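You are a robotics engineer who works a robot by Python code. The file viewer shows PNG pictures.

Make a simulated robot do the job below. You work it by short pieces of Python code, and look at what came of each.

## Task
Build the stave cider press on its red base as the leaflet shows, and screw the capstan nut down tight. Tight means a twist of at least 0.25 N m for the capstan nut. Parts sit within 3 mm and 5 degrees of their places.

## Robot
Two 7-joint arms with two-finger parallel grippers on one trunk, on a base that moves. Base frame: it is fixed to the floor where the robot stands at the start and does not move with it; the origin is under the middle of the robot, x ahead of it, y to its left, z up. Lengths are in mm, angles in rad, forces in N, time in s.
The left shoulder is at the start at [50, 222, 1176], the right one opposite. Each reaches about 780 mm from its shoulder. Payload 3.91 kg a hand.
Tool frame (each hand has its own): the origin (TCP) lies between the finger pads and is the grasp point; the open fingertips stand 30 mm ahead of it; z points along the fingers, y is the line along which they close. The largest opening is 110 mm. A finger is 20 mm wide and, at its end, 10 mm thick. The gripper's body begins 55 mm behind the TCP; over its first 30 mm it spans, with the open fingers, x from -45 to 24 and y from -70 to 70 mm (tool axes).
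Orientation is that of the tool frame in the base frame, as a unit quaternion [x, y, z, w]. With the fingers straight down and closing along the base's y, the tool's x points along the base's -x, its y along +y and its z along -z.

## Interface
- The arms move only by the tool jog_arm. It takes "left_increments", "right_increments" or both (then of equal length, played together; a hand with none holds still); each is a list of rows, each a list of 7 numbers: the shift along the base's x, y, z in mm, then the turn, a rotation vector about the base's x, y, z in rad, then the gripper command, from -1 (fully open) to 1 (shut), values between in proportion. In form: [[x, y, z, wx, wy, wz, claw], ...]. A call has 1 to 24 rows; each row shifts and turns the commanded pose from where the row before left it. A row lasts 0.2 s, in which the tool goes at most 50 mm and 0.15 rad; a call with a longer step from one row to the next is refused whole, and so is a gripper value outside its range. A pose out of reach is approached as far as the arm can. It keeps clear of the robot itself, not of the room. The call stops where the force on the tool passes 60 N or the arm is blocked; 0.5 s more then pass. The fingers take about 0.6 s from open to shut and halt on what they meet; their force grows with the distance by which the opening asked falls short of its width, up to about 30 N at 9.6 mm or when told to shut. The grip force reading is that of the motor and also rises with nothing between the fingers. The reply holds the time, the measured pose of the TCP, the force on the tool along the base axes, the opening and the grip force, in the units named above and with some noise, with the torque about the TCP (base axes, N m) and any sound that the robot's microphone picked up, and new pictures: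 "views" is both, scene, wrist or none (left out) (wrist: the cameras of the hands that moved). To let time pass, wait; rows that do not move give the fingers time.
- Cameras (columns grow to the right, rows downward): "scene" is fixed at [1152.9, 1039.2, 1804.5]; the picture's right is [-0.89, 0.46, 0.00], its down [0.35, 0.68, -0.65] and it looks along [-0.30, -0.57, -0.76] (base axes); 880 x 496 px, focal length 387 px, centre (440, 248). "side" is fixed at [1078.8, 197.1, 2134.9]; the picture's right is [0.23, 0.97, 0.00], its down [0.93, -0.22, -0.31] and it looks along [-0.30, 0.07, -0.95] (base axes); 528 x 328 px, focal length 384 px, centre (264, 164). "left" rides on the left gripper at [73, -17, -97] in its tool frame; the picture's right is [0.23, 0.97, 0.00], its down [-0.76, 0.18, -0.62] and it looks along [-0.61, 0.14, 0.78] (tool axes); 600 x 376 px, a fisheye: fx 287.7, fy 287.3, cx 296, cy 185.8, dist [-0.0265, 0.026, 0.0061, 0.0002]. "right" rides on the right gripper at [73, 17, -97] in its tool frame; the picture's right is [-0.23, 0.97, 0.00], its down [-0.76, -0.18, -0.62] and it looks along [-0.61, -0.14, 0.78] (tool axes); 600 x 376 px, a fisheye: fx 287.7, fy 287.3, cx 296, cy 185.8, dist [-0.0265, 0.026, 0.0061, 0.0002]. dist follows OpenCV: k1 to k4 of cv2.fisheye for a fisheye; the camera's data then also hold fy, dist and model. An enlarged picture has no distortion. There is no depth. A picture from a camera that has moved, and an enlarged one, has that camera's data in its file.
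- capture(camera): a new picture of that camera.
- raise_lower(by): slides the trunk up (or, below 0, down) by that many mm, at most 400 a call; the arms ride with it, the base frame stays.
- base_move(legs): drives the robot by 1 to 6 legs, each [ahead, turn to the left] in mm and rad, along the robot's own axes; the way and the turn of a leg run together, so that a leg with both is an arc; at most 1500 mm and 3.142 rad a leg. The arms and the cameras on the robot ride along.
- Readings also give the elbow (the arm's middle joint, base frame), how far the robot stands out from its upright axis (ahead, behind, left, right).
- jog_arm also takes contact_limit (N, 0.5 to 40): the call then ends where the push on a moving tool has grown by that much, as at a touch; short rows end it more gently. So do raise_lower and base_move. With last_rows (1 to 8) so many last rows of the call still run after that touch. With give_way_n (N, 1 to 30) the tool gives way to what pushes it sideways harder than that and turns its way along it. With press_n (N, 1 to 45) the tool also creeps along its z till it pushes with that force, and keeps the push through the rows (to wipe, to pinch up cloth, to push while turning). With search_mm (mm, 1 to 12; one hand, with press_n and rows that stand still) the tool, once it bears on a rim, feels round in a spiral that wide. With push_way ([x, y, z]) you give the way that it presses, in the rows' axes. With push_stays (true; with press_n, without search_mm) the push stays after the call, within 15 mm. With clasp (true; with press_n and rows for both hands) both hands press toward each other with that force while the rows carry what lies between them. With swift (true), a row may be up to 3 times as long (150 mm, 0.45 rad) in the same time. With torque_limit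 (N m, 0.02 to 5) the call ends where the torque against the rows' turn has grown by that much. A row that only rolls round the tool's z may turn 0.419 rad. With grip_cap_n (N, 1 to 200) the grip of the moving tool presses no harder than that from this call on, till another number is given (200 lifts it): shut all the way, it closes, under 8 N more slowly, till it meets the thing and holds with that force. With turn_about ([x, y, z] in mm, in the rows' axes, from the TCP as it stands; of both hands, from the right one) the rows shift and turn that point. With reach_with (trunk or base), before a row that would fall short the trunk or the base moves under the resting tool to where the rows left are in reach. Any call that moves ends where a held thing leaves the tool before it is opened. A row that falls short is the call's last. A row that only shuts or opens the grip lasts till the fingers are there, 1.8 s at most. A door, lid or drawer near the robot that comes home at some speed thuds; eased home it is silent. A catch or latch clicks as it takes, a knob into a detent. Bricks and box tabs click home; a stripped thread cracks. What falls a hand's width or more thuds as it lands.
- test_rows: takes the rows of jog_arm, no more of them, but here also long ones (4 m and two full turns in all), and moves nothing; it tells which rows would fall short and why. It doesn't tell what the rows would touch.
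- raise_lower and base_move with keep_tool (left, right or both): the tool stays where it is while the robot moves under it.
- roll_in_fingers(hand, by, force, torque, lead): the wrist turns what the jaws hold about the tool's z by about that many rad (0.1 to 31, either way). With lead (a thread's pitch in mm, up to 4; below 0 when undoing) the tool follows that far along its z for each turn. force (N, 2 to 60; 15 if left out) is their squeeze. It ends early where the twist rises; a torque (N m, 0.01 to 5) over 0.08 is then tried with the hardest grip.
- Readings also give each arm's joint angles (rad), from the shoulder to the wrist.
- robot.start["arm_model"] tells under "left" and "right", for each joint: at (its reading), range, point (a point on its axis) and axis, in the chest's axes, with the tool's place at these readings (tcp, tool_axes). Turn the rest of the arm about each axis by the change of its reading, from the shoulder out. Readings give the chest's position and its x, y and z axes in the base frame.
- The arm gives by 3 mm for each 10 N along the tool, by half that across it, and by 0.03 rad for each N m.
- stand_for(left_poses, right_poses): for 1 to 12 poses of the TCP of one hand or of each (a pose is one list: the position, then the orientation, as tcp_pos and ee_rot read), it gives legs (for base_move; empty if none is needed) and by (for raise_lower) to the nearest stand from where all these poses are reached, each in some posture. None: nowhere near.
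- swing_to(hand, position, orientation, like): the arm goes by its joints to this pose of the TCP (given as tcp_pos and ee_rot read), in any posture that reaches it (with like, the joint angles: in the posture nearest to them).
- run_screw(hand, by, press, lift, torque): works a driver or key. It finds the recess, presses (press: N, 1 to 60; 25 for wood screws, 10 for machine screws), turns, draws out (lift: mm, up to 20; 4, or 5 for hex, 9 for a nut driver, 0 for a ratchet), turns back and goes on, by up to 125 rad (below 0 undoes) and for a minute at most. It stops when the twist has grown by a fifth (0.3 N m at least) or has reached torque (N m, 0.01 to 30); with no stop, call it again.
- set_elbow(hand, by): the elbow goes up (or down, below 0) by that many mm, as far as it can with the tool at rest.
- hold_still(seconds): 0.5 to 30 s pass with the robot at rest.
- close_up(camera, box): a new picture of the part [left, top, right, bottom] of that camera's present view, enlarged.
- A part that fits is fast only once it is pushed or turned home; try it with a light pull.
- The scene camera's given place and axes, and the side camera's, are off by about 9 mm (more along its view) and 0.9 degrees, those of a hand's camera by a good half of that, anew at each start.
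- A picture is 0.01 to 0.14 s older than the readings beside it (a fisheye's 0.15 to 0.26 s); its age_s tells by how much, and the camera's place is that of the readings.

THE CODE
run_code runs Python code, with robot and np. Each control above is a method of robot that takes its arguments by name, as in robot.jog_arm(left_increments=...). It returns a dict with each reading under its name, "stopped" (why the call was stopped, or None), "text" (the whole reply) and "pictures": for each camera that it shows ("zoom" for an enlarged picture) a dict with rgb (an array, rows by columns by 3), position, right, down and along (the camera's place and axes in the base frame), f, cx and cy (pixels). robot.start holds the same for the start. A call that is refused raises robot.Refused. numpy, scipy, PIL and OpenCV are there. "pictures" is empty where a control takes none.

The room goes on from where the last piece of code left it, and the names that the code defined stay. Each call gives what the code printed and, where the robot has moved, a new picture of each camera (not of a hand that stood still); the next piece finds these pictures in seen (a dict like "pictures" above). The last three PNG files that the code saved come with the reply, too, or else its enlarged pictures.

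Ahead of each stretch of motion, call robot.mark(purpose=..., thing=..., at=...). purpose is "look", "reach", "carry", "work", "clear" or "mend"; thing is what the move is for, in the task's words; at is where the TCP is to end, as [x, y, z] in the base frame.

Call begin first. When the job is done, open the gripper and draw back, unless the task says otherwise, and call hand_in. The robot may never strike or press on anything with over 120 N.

Request:
begin()

```text
The code runs in /workdir/runs/start0.
t: 0.0
left_tcp_pos: [370.6, 156.9, 1228.5]
left_ee_rot: [-0.001, 1.0, -0.001, -0.001]
left_contact_force: [0.2, 0.1, 0.1]
left_ft_torque: [0.01, 0.0, -0.01]
left_gripper_width: 109.8
left_finger_force: 0.0
left_joint angles: [2.149, 0.689, -1.484, 1.74, 2.115, -1.92, 1.171]
left_elbow: [253.7, 398.4, 1307.7]
right_tcp_pos: [322.2, -109.0, 1227.5]
right_ee_rot: [0.0, 1.0, 0.001, 0.001]
right_contact_force: [-0.4, -0.5, -0.4]
right_ft_torque: [-0.03, -0.02, 0.0]
right_gripper_width: 109.9
right_finger_force: 0.2
right_joint angles: [1.972, 0.557, -1.176, 1.862, -1.019, 2.011, -1.639]
right_elbow: [289.5, -363.4, 1282.5]
trunk travel left (down, up): [-418.0, 65.0]
robot x, y, heading: [-1.0, -3.9, 0.0]
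stands out: [417.0, 293.0, 459.0, 430.0]
chest position: [-0.4, 0.5, 1176.4]
chest axes: [[1.0, 0.0, 0.0], [0.0, 1.0, 0.0], [0.0, 0.0, 1.0]]
at 0 s; pictures: scene, right, left, side
```

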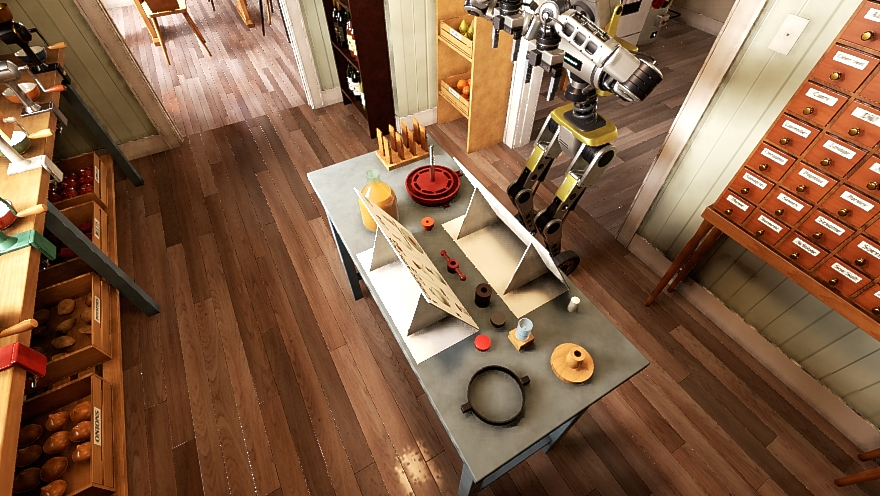

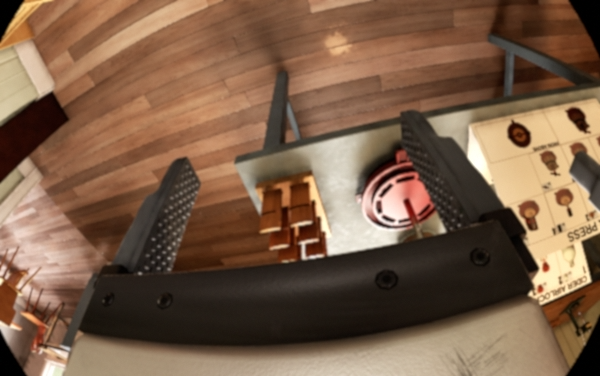

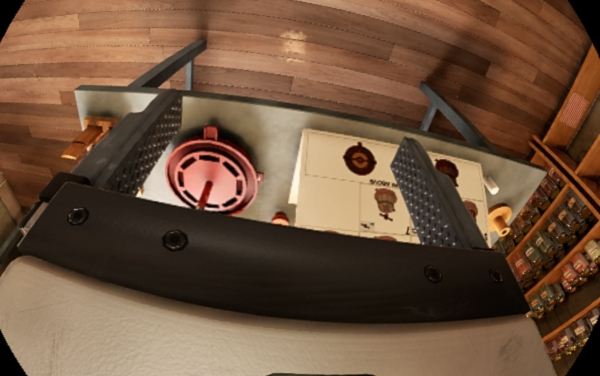

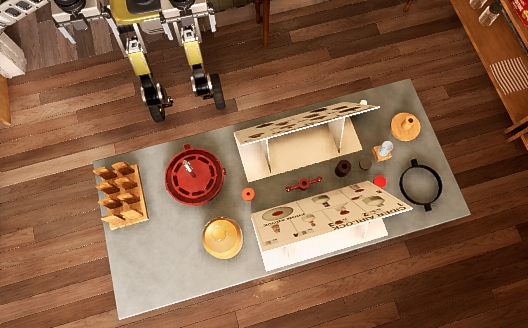

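```python
from PIL import Image
import numpy as np
def save(p,name,rot=0,scale=1):
    im=Image.fromarray(np.asarray(p['rgb']).astype(np.uint8))
    if rot: im=im.rotate(rot,expand=True)
    if scale!=1: im=im.resize((int(im.width*scale),int(im.height*scale)),Image.LANCZOS)
    im.save(name)
print(robot.start.keys())
print(robot.start['arm_model'])
r=robot.close_up(camera='side',box=[80,130,260,260]); z1=r['pictures']['zoom']; print(r['text'], z1['rgb'].shape, {k:v for k,v in z1.items() if k!='rgb'})
save(z1,'a.png')
r=robot.close_up(camera='side',box=[270,90,470,230]); z2=r['pictures']['zoom']; save(z2,'b.png')
r=robot.close_up(camera='right',box=[460,90,600,310]); z3=r['pictures']['zoom']; save(z3,'c.png',180)
```

```text
dict_keys(['stopped', 'text', 't', 'left_tcp_pos', 'left_ee_rot', 'left_contact_force', 'left_ft_torque', 'left_gripper_width', 'left_finger_force', 'left_joint angles', 'left_elbow', 'right_tcp_pos', 'right_ee_rot', 'right_contact_force', 'right_ft_torque', 'right_gripper_width', 'right_finger_force', 'right_joint angles', 'right_elbow', 'trunk travel left (down, up)', 'robot x, y, heading', 'stands out', 'chest position', 'chest axes', 'pictures', 'arm_model'])
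{'left': {'at': [2.1485, 0.6901, -1.48283, 1.74079, 2.11464, -1.91951, 1.17129], 'range': [[-1.15192, 2.96706], [-0.40143, 2.56563], [-2.56563, 2.56563], [0.03491, 2.51327], [-2.86234, 2.86234], [-2.00713, 2.00713], [-3.00197, 3.00197]], 'point': [[50.0, 157.8, 0.0], [50.0, 222.2, 0.0], [107.7, 279.1, 37.6], [251.9, 396.3, 133.7], [300.1, 326.6, 175.1], [372.0, 157.2, 242.2], [372.0, 157.2, 187.2]], 'axis': [[0.0, -1.0, 0.0], [-0.5462, 0.0, 0.8377], [-0.646, -0.6366, -0.4212], [0.5909, -0.0678, -0.8039], [-0.367, 0.8648, -0.3427], [-0.9205, -0.3906, -0.0001], [-0.0005, 0.001, 1.0]], 'slides': [False, False, False, False, False, False, False], 'tcp': [372.1, 157.0, 52.2], 'tool_axes': [[-1.0, -0.0019, -0.0005], [-0.0019, 1.0, -0.001], [0.0005, -0.001, -1.0]]}, 'right': {'at': [1.9717, 0.55624, -1.17583, 1.86192, -1.0198, 2.00992, -1.63869], 'range': [[-1.15192, 2.96706], [-0.40143, 2.56563], [-2.56563, 2.56563], [0.03491, 2.51327], [-2.86234, 2.86234], [-2.00713, 2.00713], [-3.00197, 3.00197]], 'point': [[50.0, -157.8, 0.0], [50.0, -222.2, 0.0], [119.8, -269.4, 29.6], [288.7, -363.7, 109.5], [311.0, -286.1, 158.3], [323.1, -109.4, 241.8], [323.1, -109.3, 186.8]], 'axis': [[0.0, -1.0, 0.0], [0.3903, 0.0, -0.9207], [0.7819, -0.528, 0.3314], [-0.5473, -0.3267, 0.7706], [0.0616, 0.9024, 0.4264], [-0.9977, 0.0681, -0.0002], [0.0003, 0.0013, -1.0]], 'slides': [False, False, False, False, False, False, False], 'tcp': [323.1, -109.2, 51.8], 'tool_axes': [[-1.0, 0.0002, -0.0003], [0.0002, 1.0, 0.0013], [0.0003, 0.0013, -1.0]]}}
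2.52 times; it has an f, cx and cy of its own (328, 528, 3) {'position': array([1078.8,  197.1, 2134.9]), 'right': array([0.2261, 0.9741, 0.    ]), 'down': array([ 0.9275, -0.2152, -0.3058]), 'along': array([-0.2979,  0.0691, -0.9521]), 'f': 969.5, 'cx': 501.2, 'cy': 85.8, 'age_s': 0.123}
at 0 s; pictures: a.png, b.png, c.png
```

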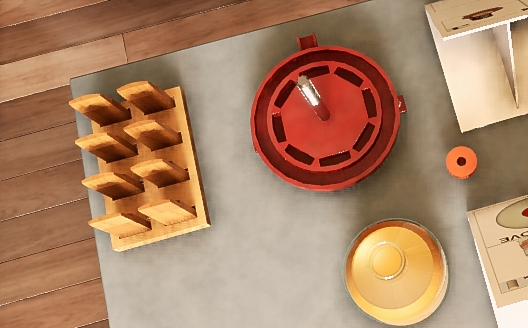

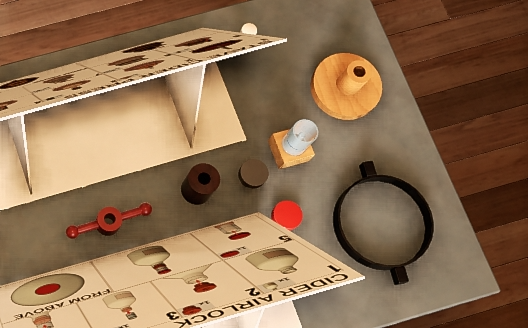

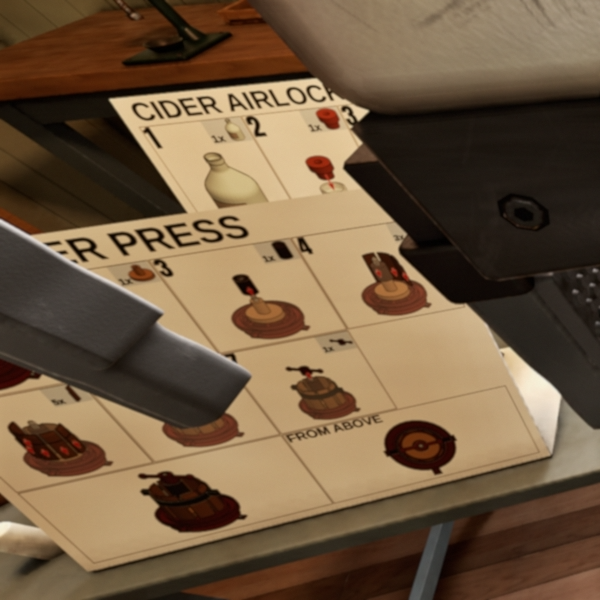

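```python
r=robot.close_up(camera='right',box=[500,175,580,255]); z=r['pictures']['zoom']; save(z,'a.png',180,1.5)
r=robot.close_up(camera='right',box=[495,95,600,185]); z=r['pictures']['zoom']; save(z,'b.png',180,1.5)
r=robot.close_up(camera='left',box=[290,120,500,260]); z=r['pictures']['zoom']; save(z,'c.png',180,1.5)
```

```text
at 0 s; pictures: a.png, b.png, c.png
```

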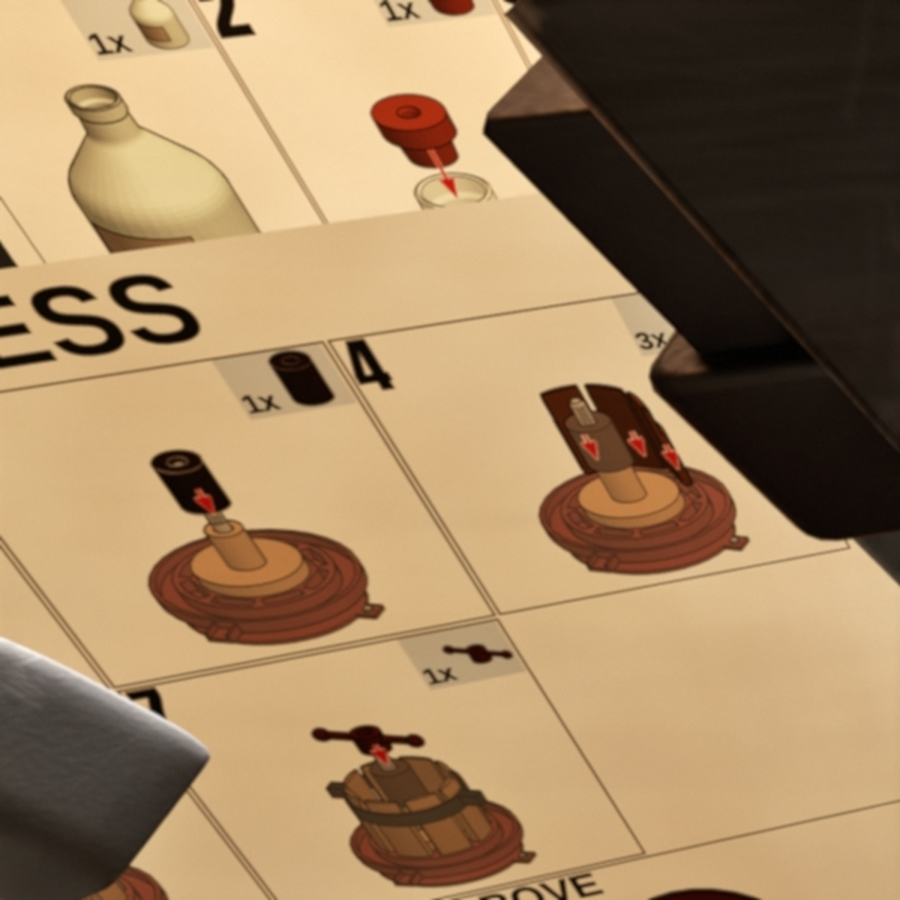

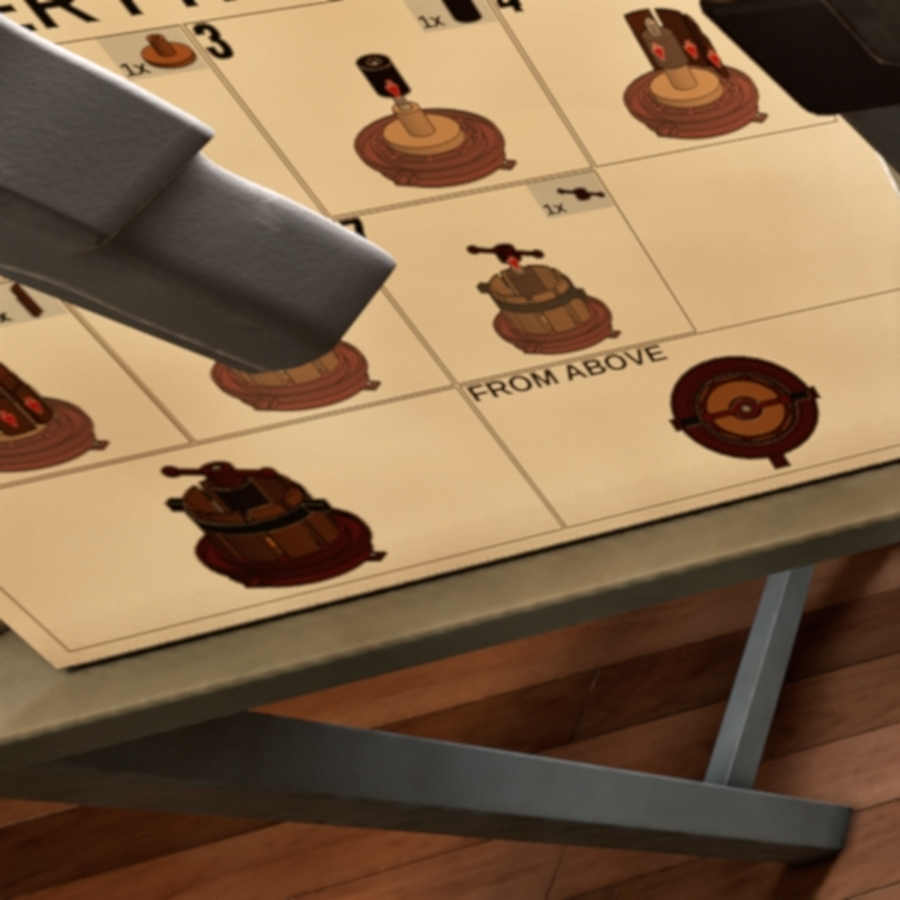

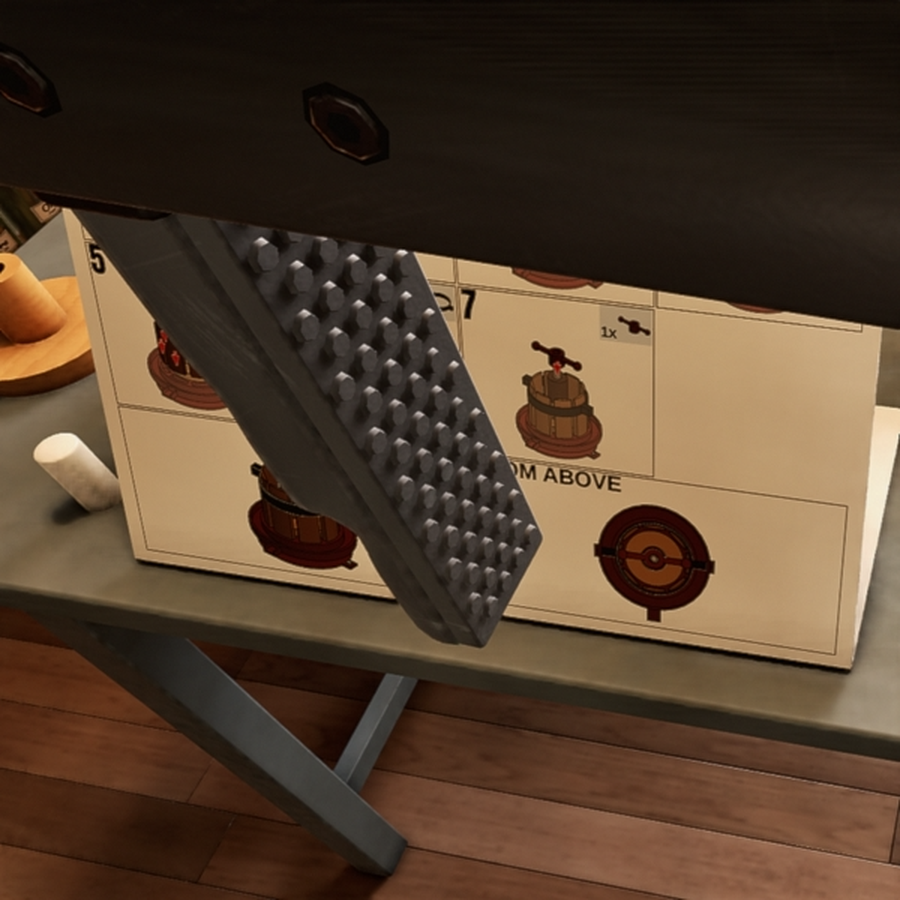

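```python
r=robot.close_up(camera='left',box=[335,135,385,185]); z=r['pictures']['zoom']; save(z,'a.png',180,1.5)
r=robot.close_up(camera='left',box=[355,178,410,233]); z=r['pictures']['zoom']; save(z,'b.png',180,1.5)
r=robot.close_up(camera='right',box=[553,97,599,143]); z=r['pictures']['zoom']; save(z,'c.png',180,1.5)
```

```text
at 0 s; pictures: a.png, b.png, c.png
```

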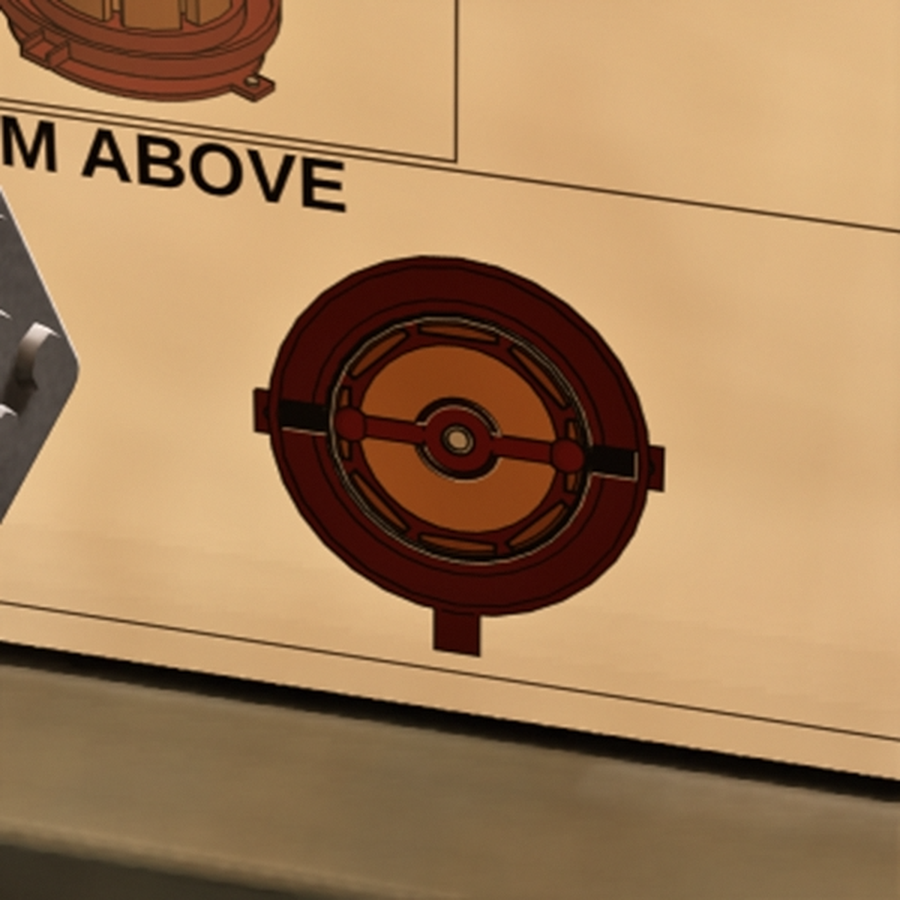

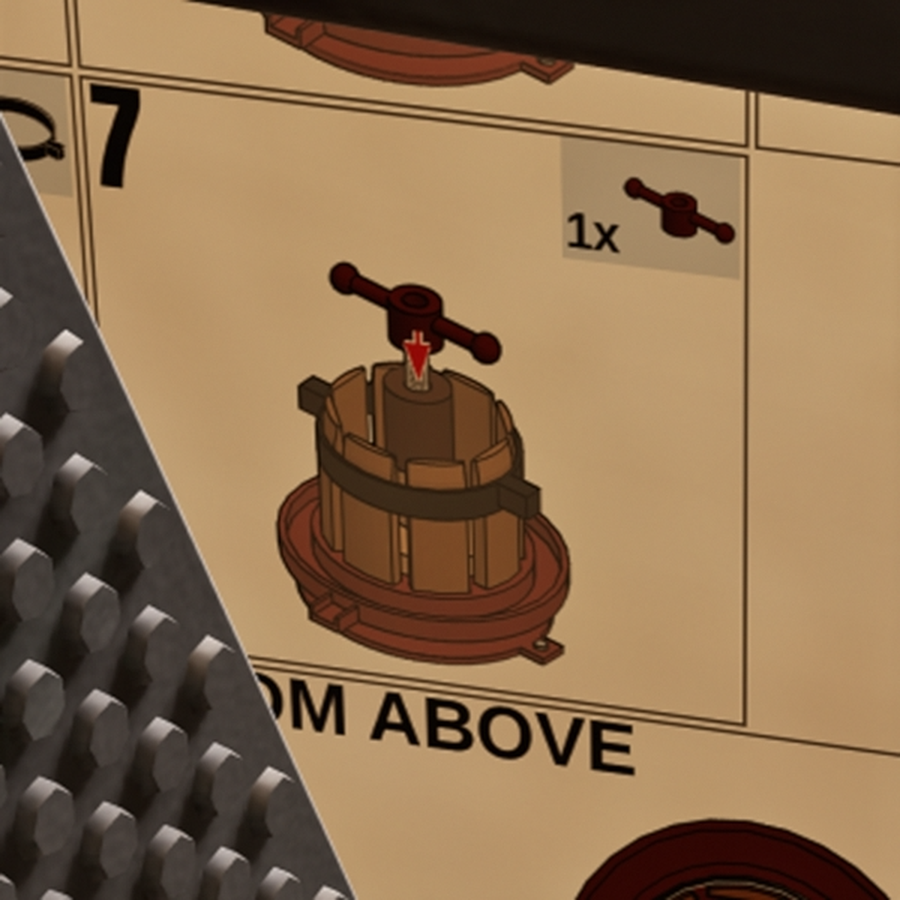

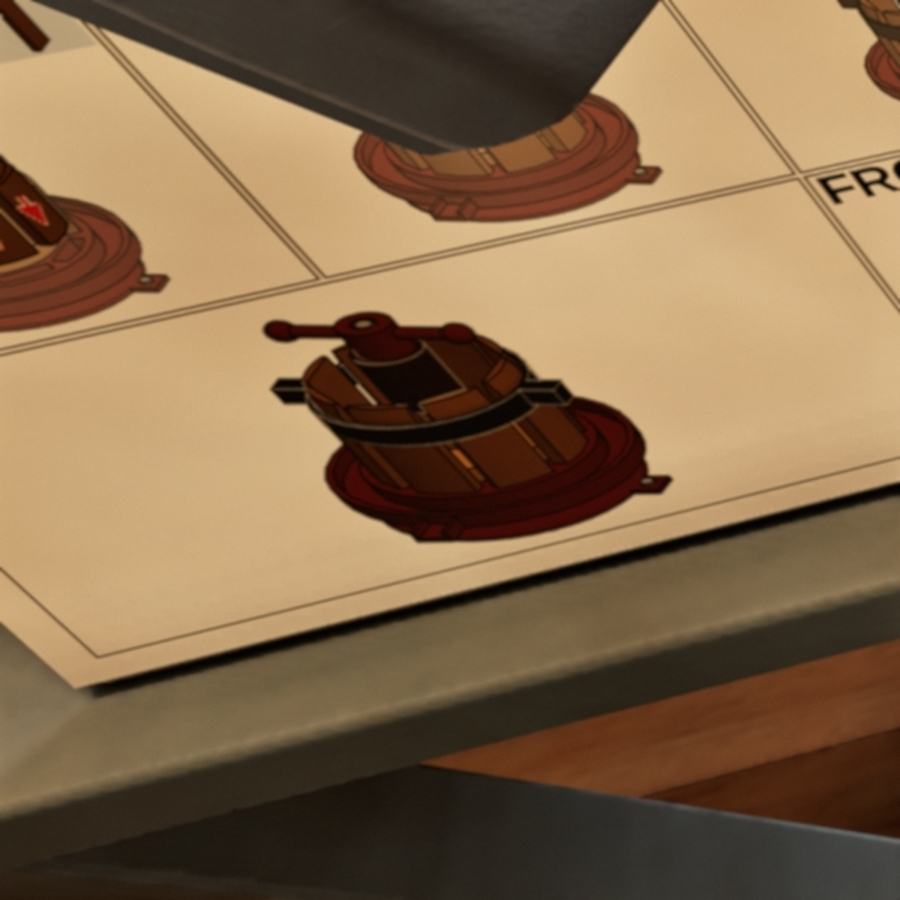

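```python
Z={}
def zoom(cam,box,key,name=None,rot=0,scale=1):
    r=robot.close_up(camera=cam,box=[float(b) for b in box]); z=r['pictures']['zoom']; Z[key]=z
    if name: save(z,name,rot,scale)
    return z
zoom('scene',[360,105,490,215],'sc_base','a.png')
zoom('scene',[425,235,605,345],'sc_mid','b.png')
zoom('scene',[445,325,615,435],'sc_hoop','c.png')
for k in Z: print(k,Z[k]['rgb'].shape,Z[k]['f'])
```

```text
sc_base (496, 880, 3) 1744.5
sc_mid (496, 880, 3) 1744.5
sc_hoop (496, 880, 3) 1744.5
at 0 s; pictures: a.png, b.png, c.png
```

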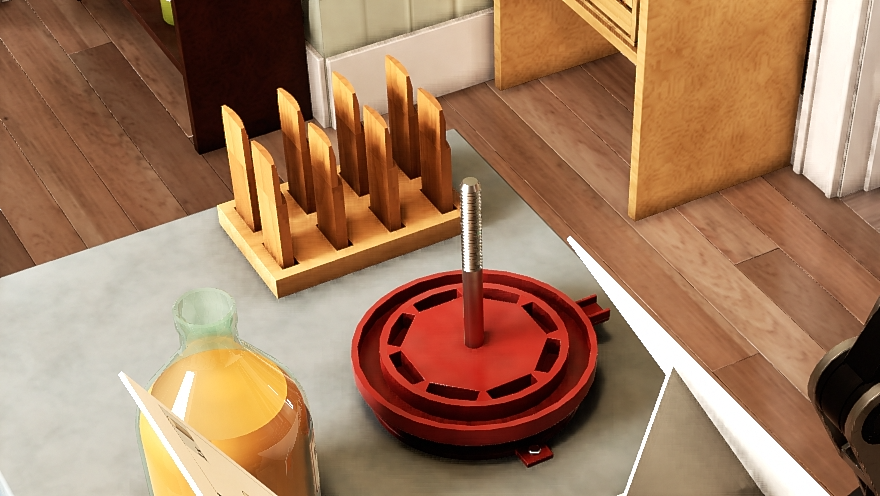

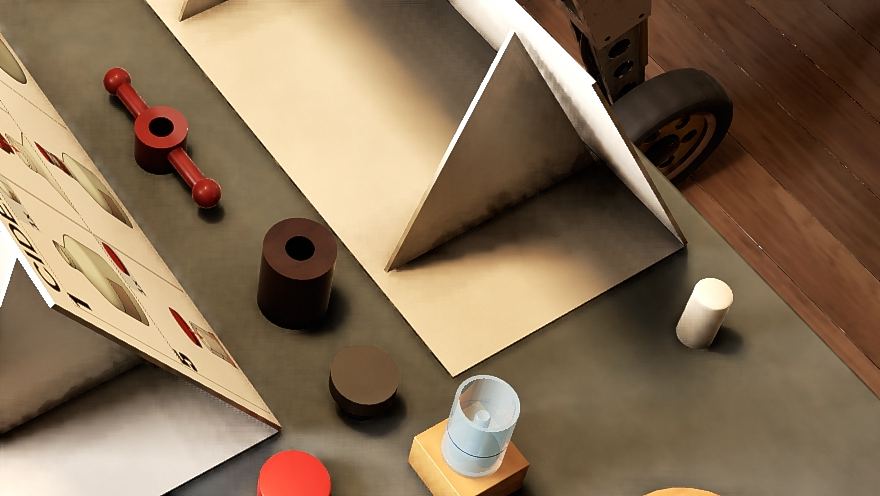

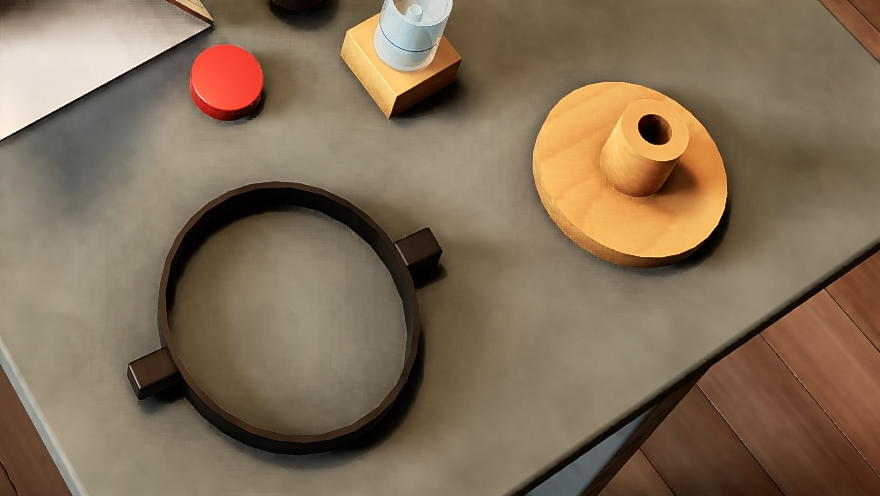

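```python
zoom('side',[85,158,173,228],'sd_rack','a.png',0,2)
zoom('side',[150,140,238,210],'sd_base','b.png',0,2)
zoom('side',[280,150,368,204],'sd_nut','c.png',0,2)
for k in Z: print(k,Z[k]['rgb'].shape,Z[k]['f'])
```

```text
sc_base (496, 880, 3) 1744.5
sc_mid (496, 880, 3) 1744.5
sc_hoop (496, 880, 3) 1744.5
sd_rack (328, 528, 3) 1800.6
sd_base (328, 528, 3) 1800.6
sd_nut (328, 528, 3) 2305.6
at 0 s; pictures: a.png, b.png, c.png
```

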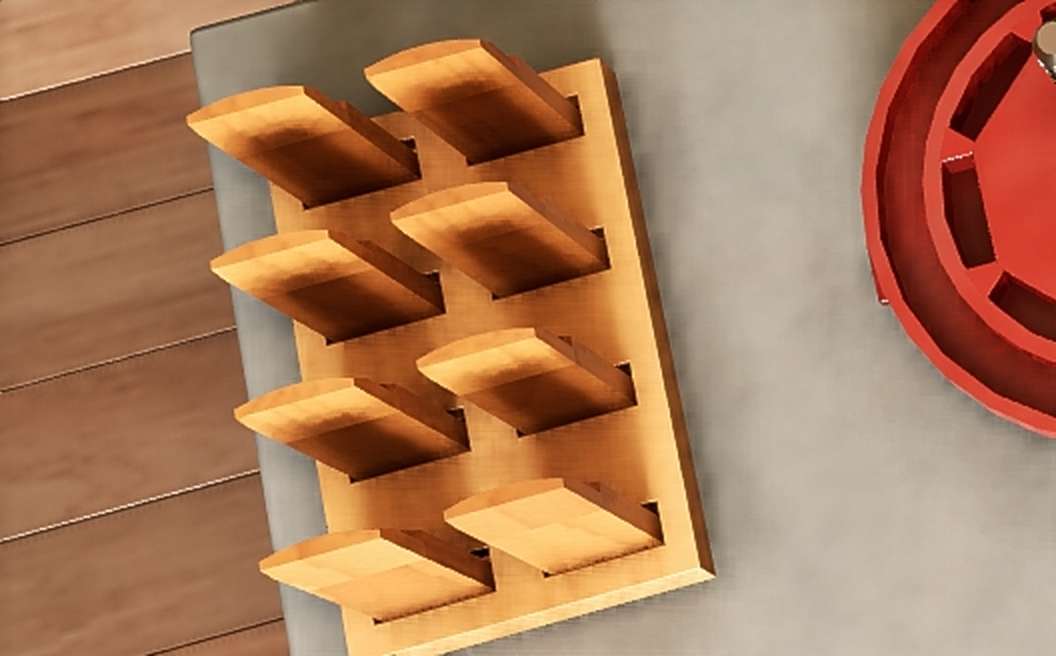

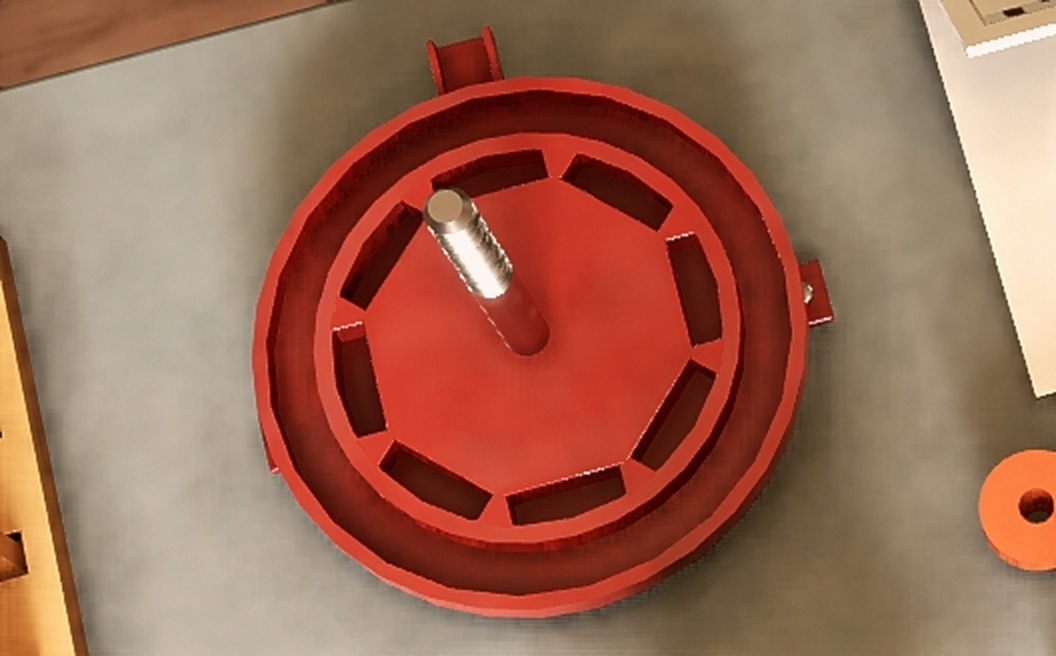

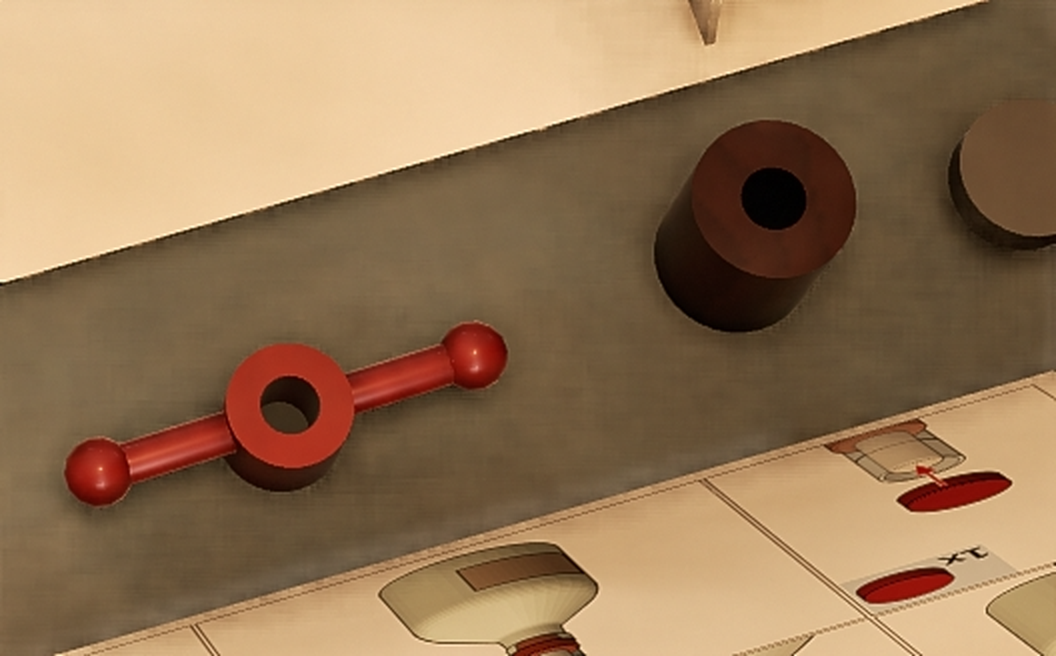

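```python
zoom('side',[355,95,443,150],'sd_plate','a.png',0,2)
zoom('side',[378,156,466,214],'sd_hoop','b.png',0,2)
zoom('scene',[365,112,445,175],'sc_rack','c.png',0,2)
for k in Z: print(k,Z[k]['rgb'].shape,Z[k]['f'])
```

```text
sc_base (496, 880, 3) 1744.5
sc_mid (496, 880, 3) 1744.5
sc_hoop (496, 880, 3) 1744.5
sd_rack (328, 528, 3) 1800.6
sd_base (328, 528, 3) 1800.6
sd_nut (328, 528, 3) 2305.6
sd_plate (328, 528, 3) 2291.6
sd_hoop (328, 528, 3) 2173.1
sc_rack (496, 880, 3) 3046.0
at 0 s; pictures: a.png, b.png, c.png
```

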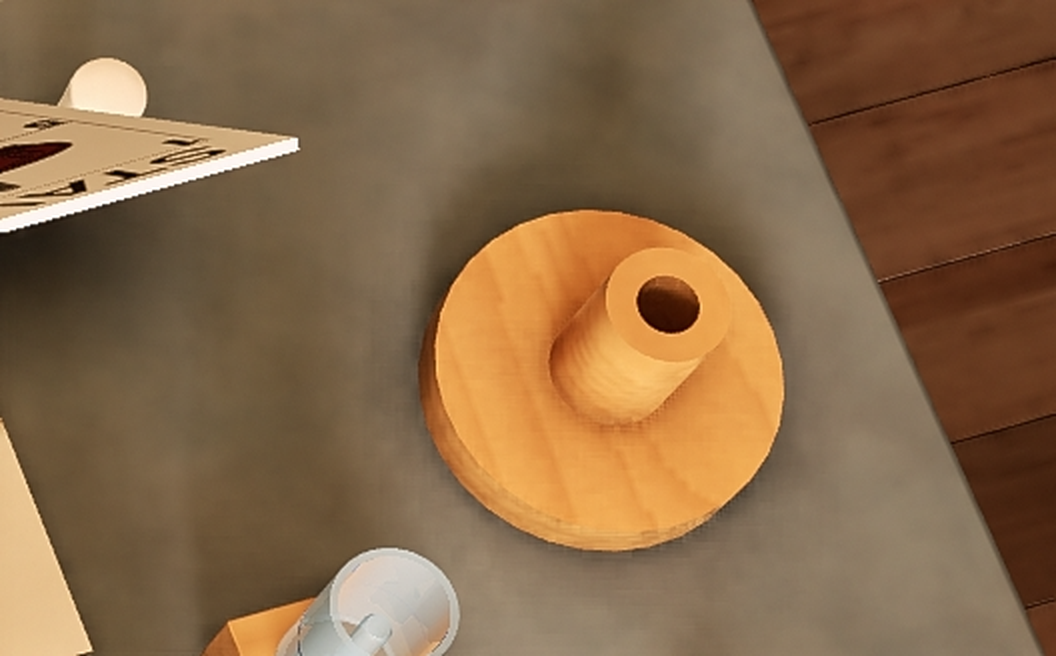

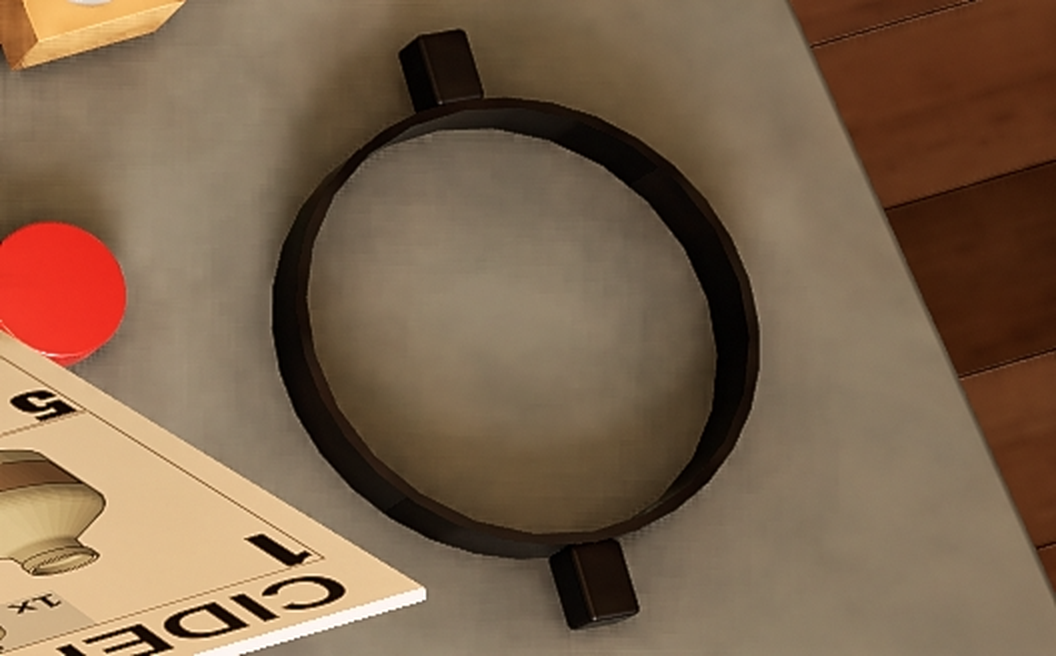

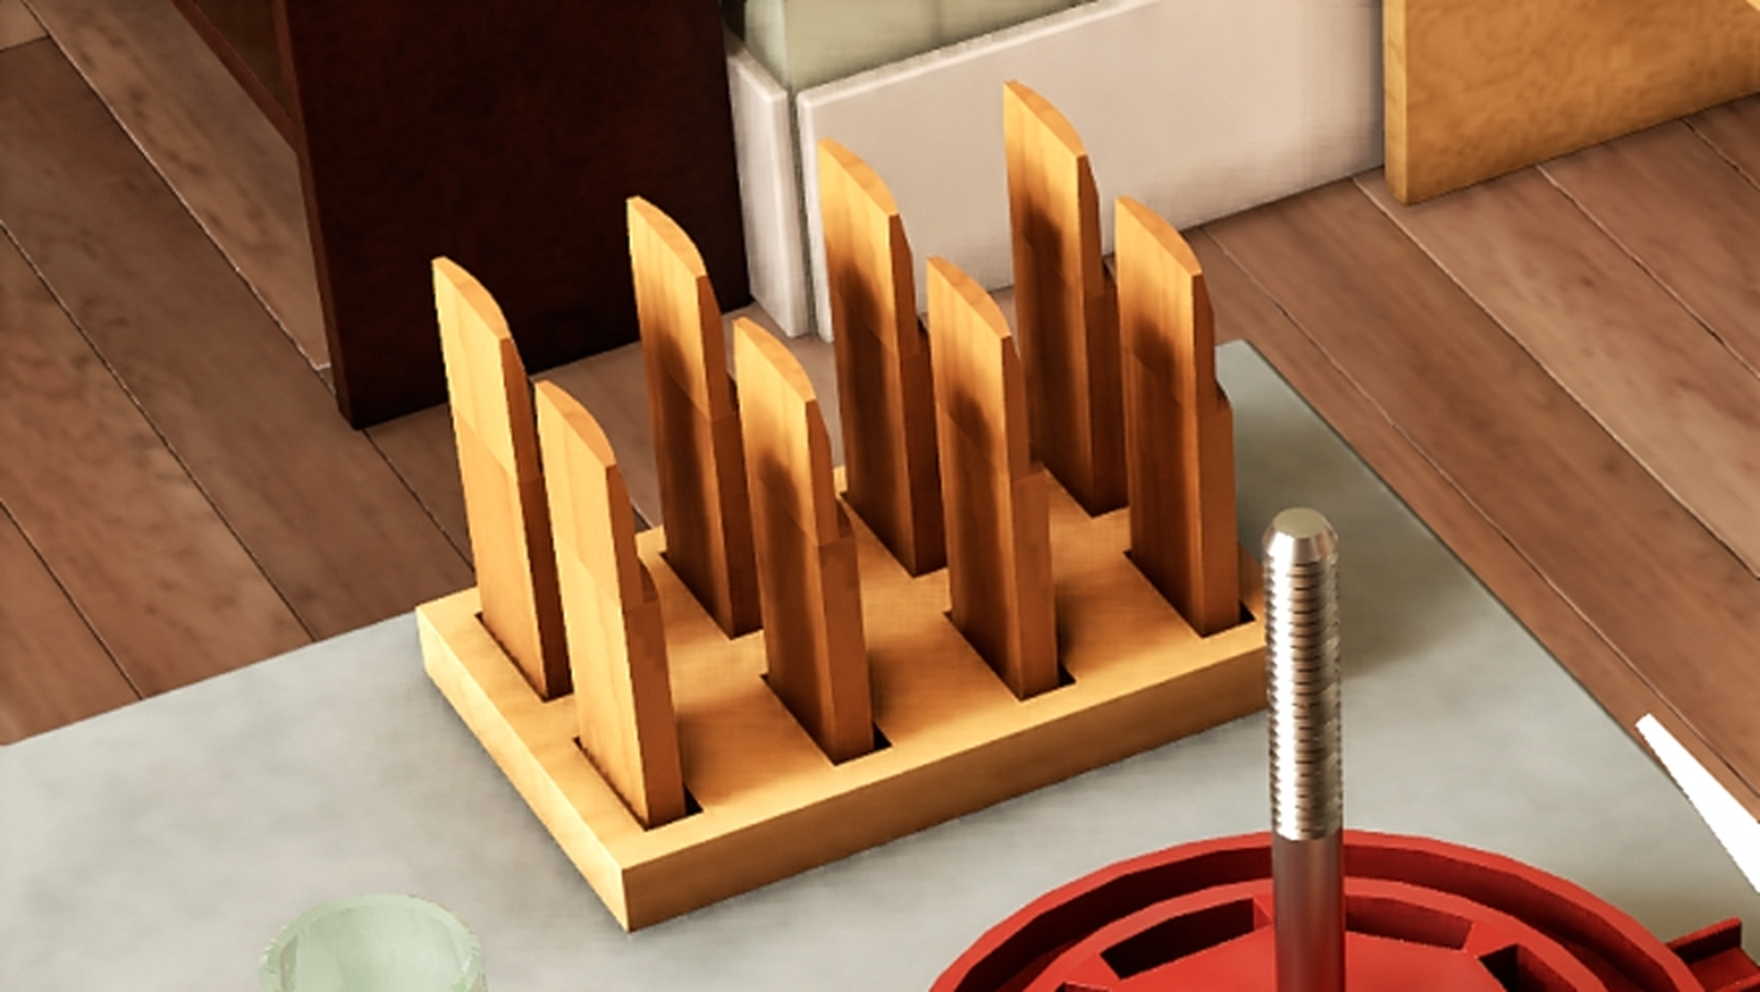

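```python
zoom('left',[160,115,270,225],'L0_base','a.png',0,1.5)
zoom('right',[228,145,348,265],'R0_rack','b.png',0,1.5)
zoom('right',[352,142,452,242],'R0_base','c.png',0,1.5)
for k in ['L0_base','R0_rack','R0_base']: print(k,{a:b for a,b in Z[k].items() if a!='rgb'})
for k,p in robot.start['pictures'].items(): print(k,{a:b for a,b in p.items() if a!='rgb'})
```

```text
L0_base {'position': array([ 297.7,  140.3, 1325.3]), 'right': array([-2.286e-01,  9.735e-01, -9.000e-04]), 'down': array([0.7613, 0.1794, 0.6231]), 'along': array([ 0.6067,  0.1417, -0.7821]), 'f': 1376.0, 'cx': 724.6, 'cy': 385.6, 'age_s': 0.178}
R0_rack {'position': array([ 251.3,  -92.8, 1324.8]), 'right': array([2.258e-01, 9.742e-01, 1.000e-04]), 'down': array([ 0.761 , -0.1764,  0.6244]), 'along': array([ 0.6083, -0.1409, -0.7812]), 'f': 1376.0, 'cx': 341.0, 'cy': 201.1, 'age_s': 0.202}
R0_base {'position': array([ 251.3,  -92.8, 1324.8]), 'right': array([2.258e-01, 9.742e-01, 1.000e-04]), 'down': array([ 0.761 , -0.1764,  0.6244]), 'along': array([ 0.6083, -0.1409, -0.7812]), 'f': 1433.2, 'cx': -283.2, 'cy': 263.9, 'age_s': 0.202}
scene {'position': array([1152.9, 1039.2, 1804.5]), 'right': array([-0.8871,  0.4615,  0.    ]), 'down': array([ 0.3521,  0.6769, -0.6463]), 'along': array([-0.2983, -0.5734, -0.7631]), 'f': 386.9, 'cx': 440.0, 'cy': 248.0, 'age_s': 0.126}
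right {'position': array([ 251.3,  -92.8, 1324.8]), 'right': array([2.258e-01, 9.742e-01, 1.000e-04]), 'down': array([ 0.761 , -0.1764,  0.6244]), 'along': array([ 0.6083, -0.1409, -0.7812]), 'f': 287.7, 'cx': 296.0, 'cy': 185.8, 'fy': 287.3, 'dist': array([-0.0265,  0.026 ,  0.0061,  0.0002]), 'model': 'fisheye', 'age_s': 0.202}
left {'position': array([ 297.7,  140.3, 1325.3]), 'right': array([-2.286e-01,  9.735e-01, -9.000e-04]), 'down': array([0.7613, 0.1794, 0.6231]), 'along': array([ 0.6067,  0.1417, -0.7821]), 'f': 287.7, 'cx': 296.0, 'cy': 185.8, 'fy': 287.3, 'dist': array([-0.0265,  0.026 ,  0.0061,  0.0002]), 'model': 'fisheye', 'age_s': 0.178}
side {'position': array([1078.8,  197.1, 2134.9]), 'right': array([0.2261, 0.9741, 0.    ]), 'down': array([ 0.9275, -0.2152, -0.3058]), 'along': array([-0.2979,  0.0691, -0.9521]), 'f': 384.3, 'cx': 264.0, 'cy': 164.0, 'age_s': 0.123}
at 0 s; pictures: a.png, b.png, c.png
```

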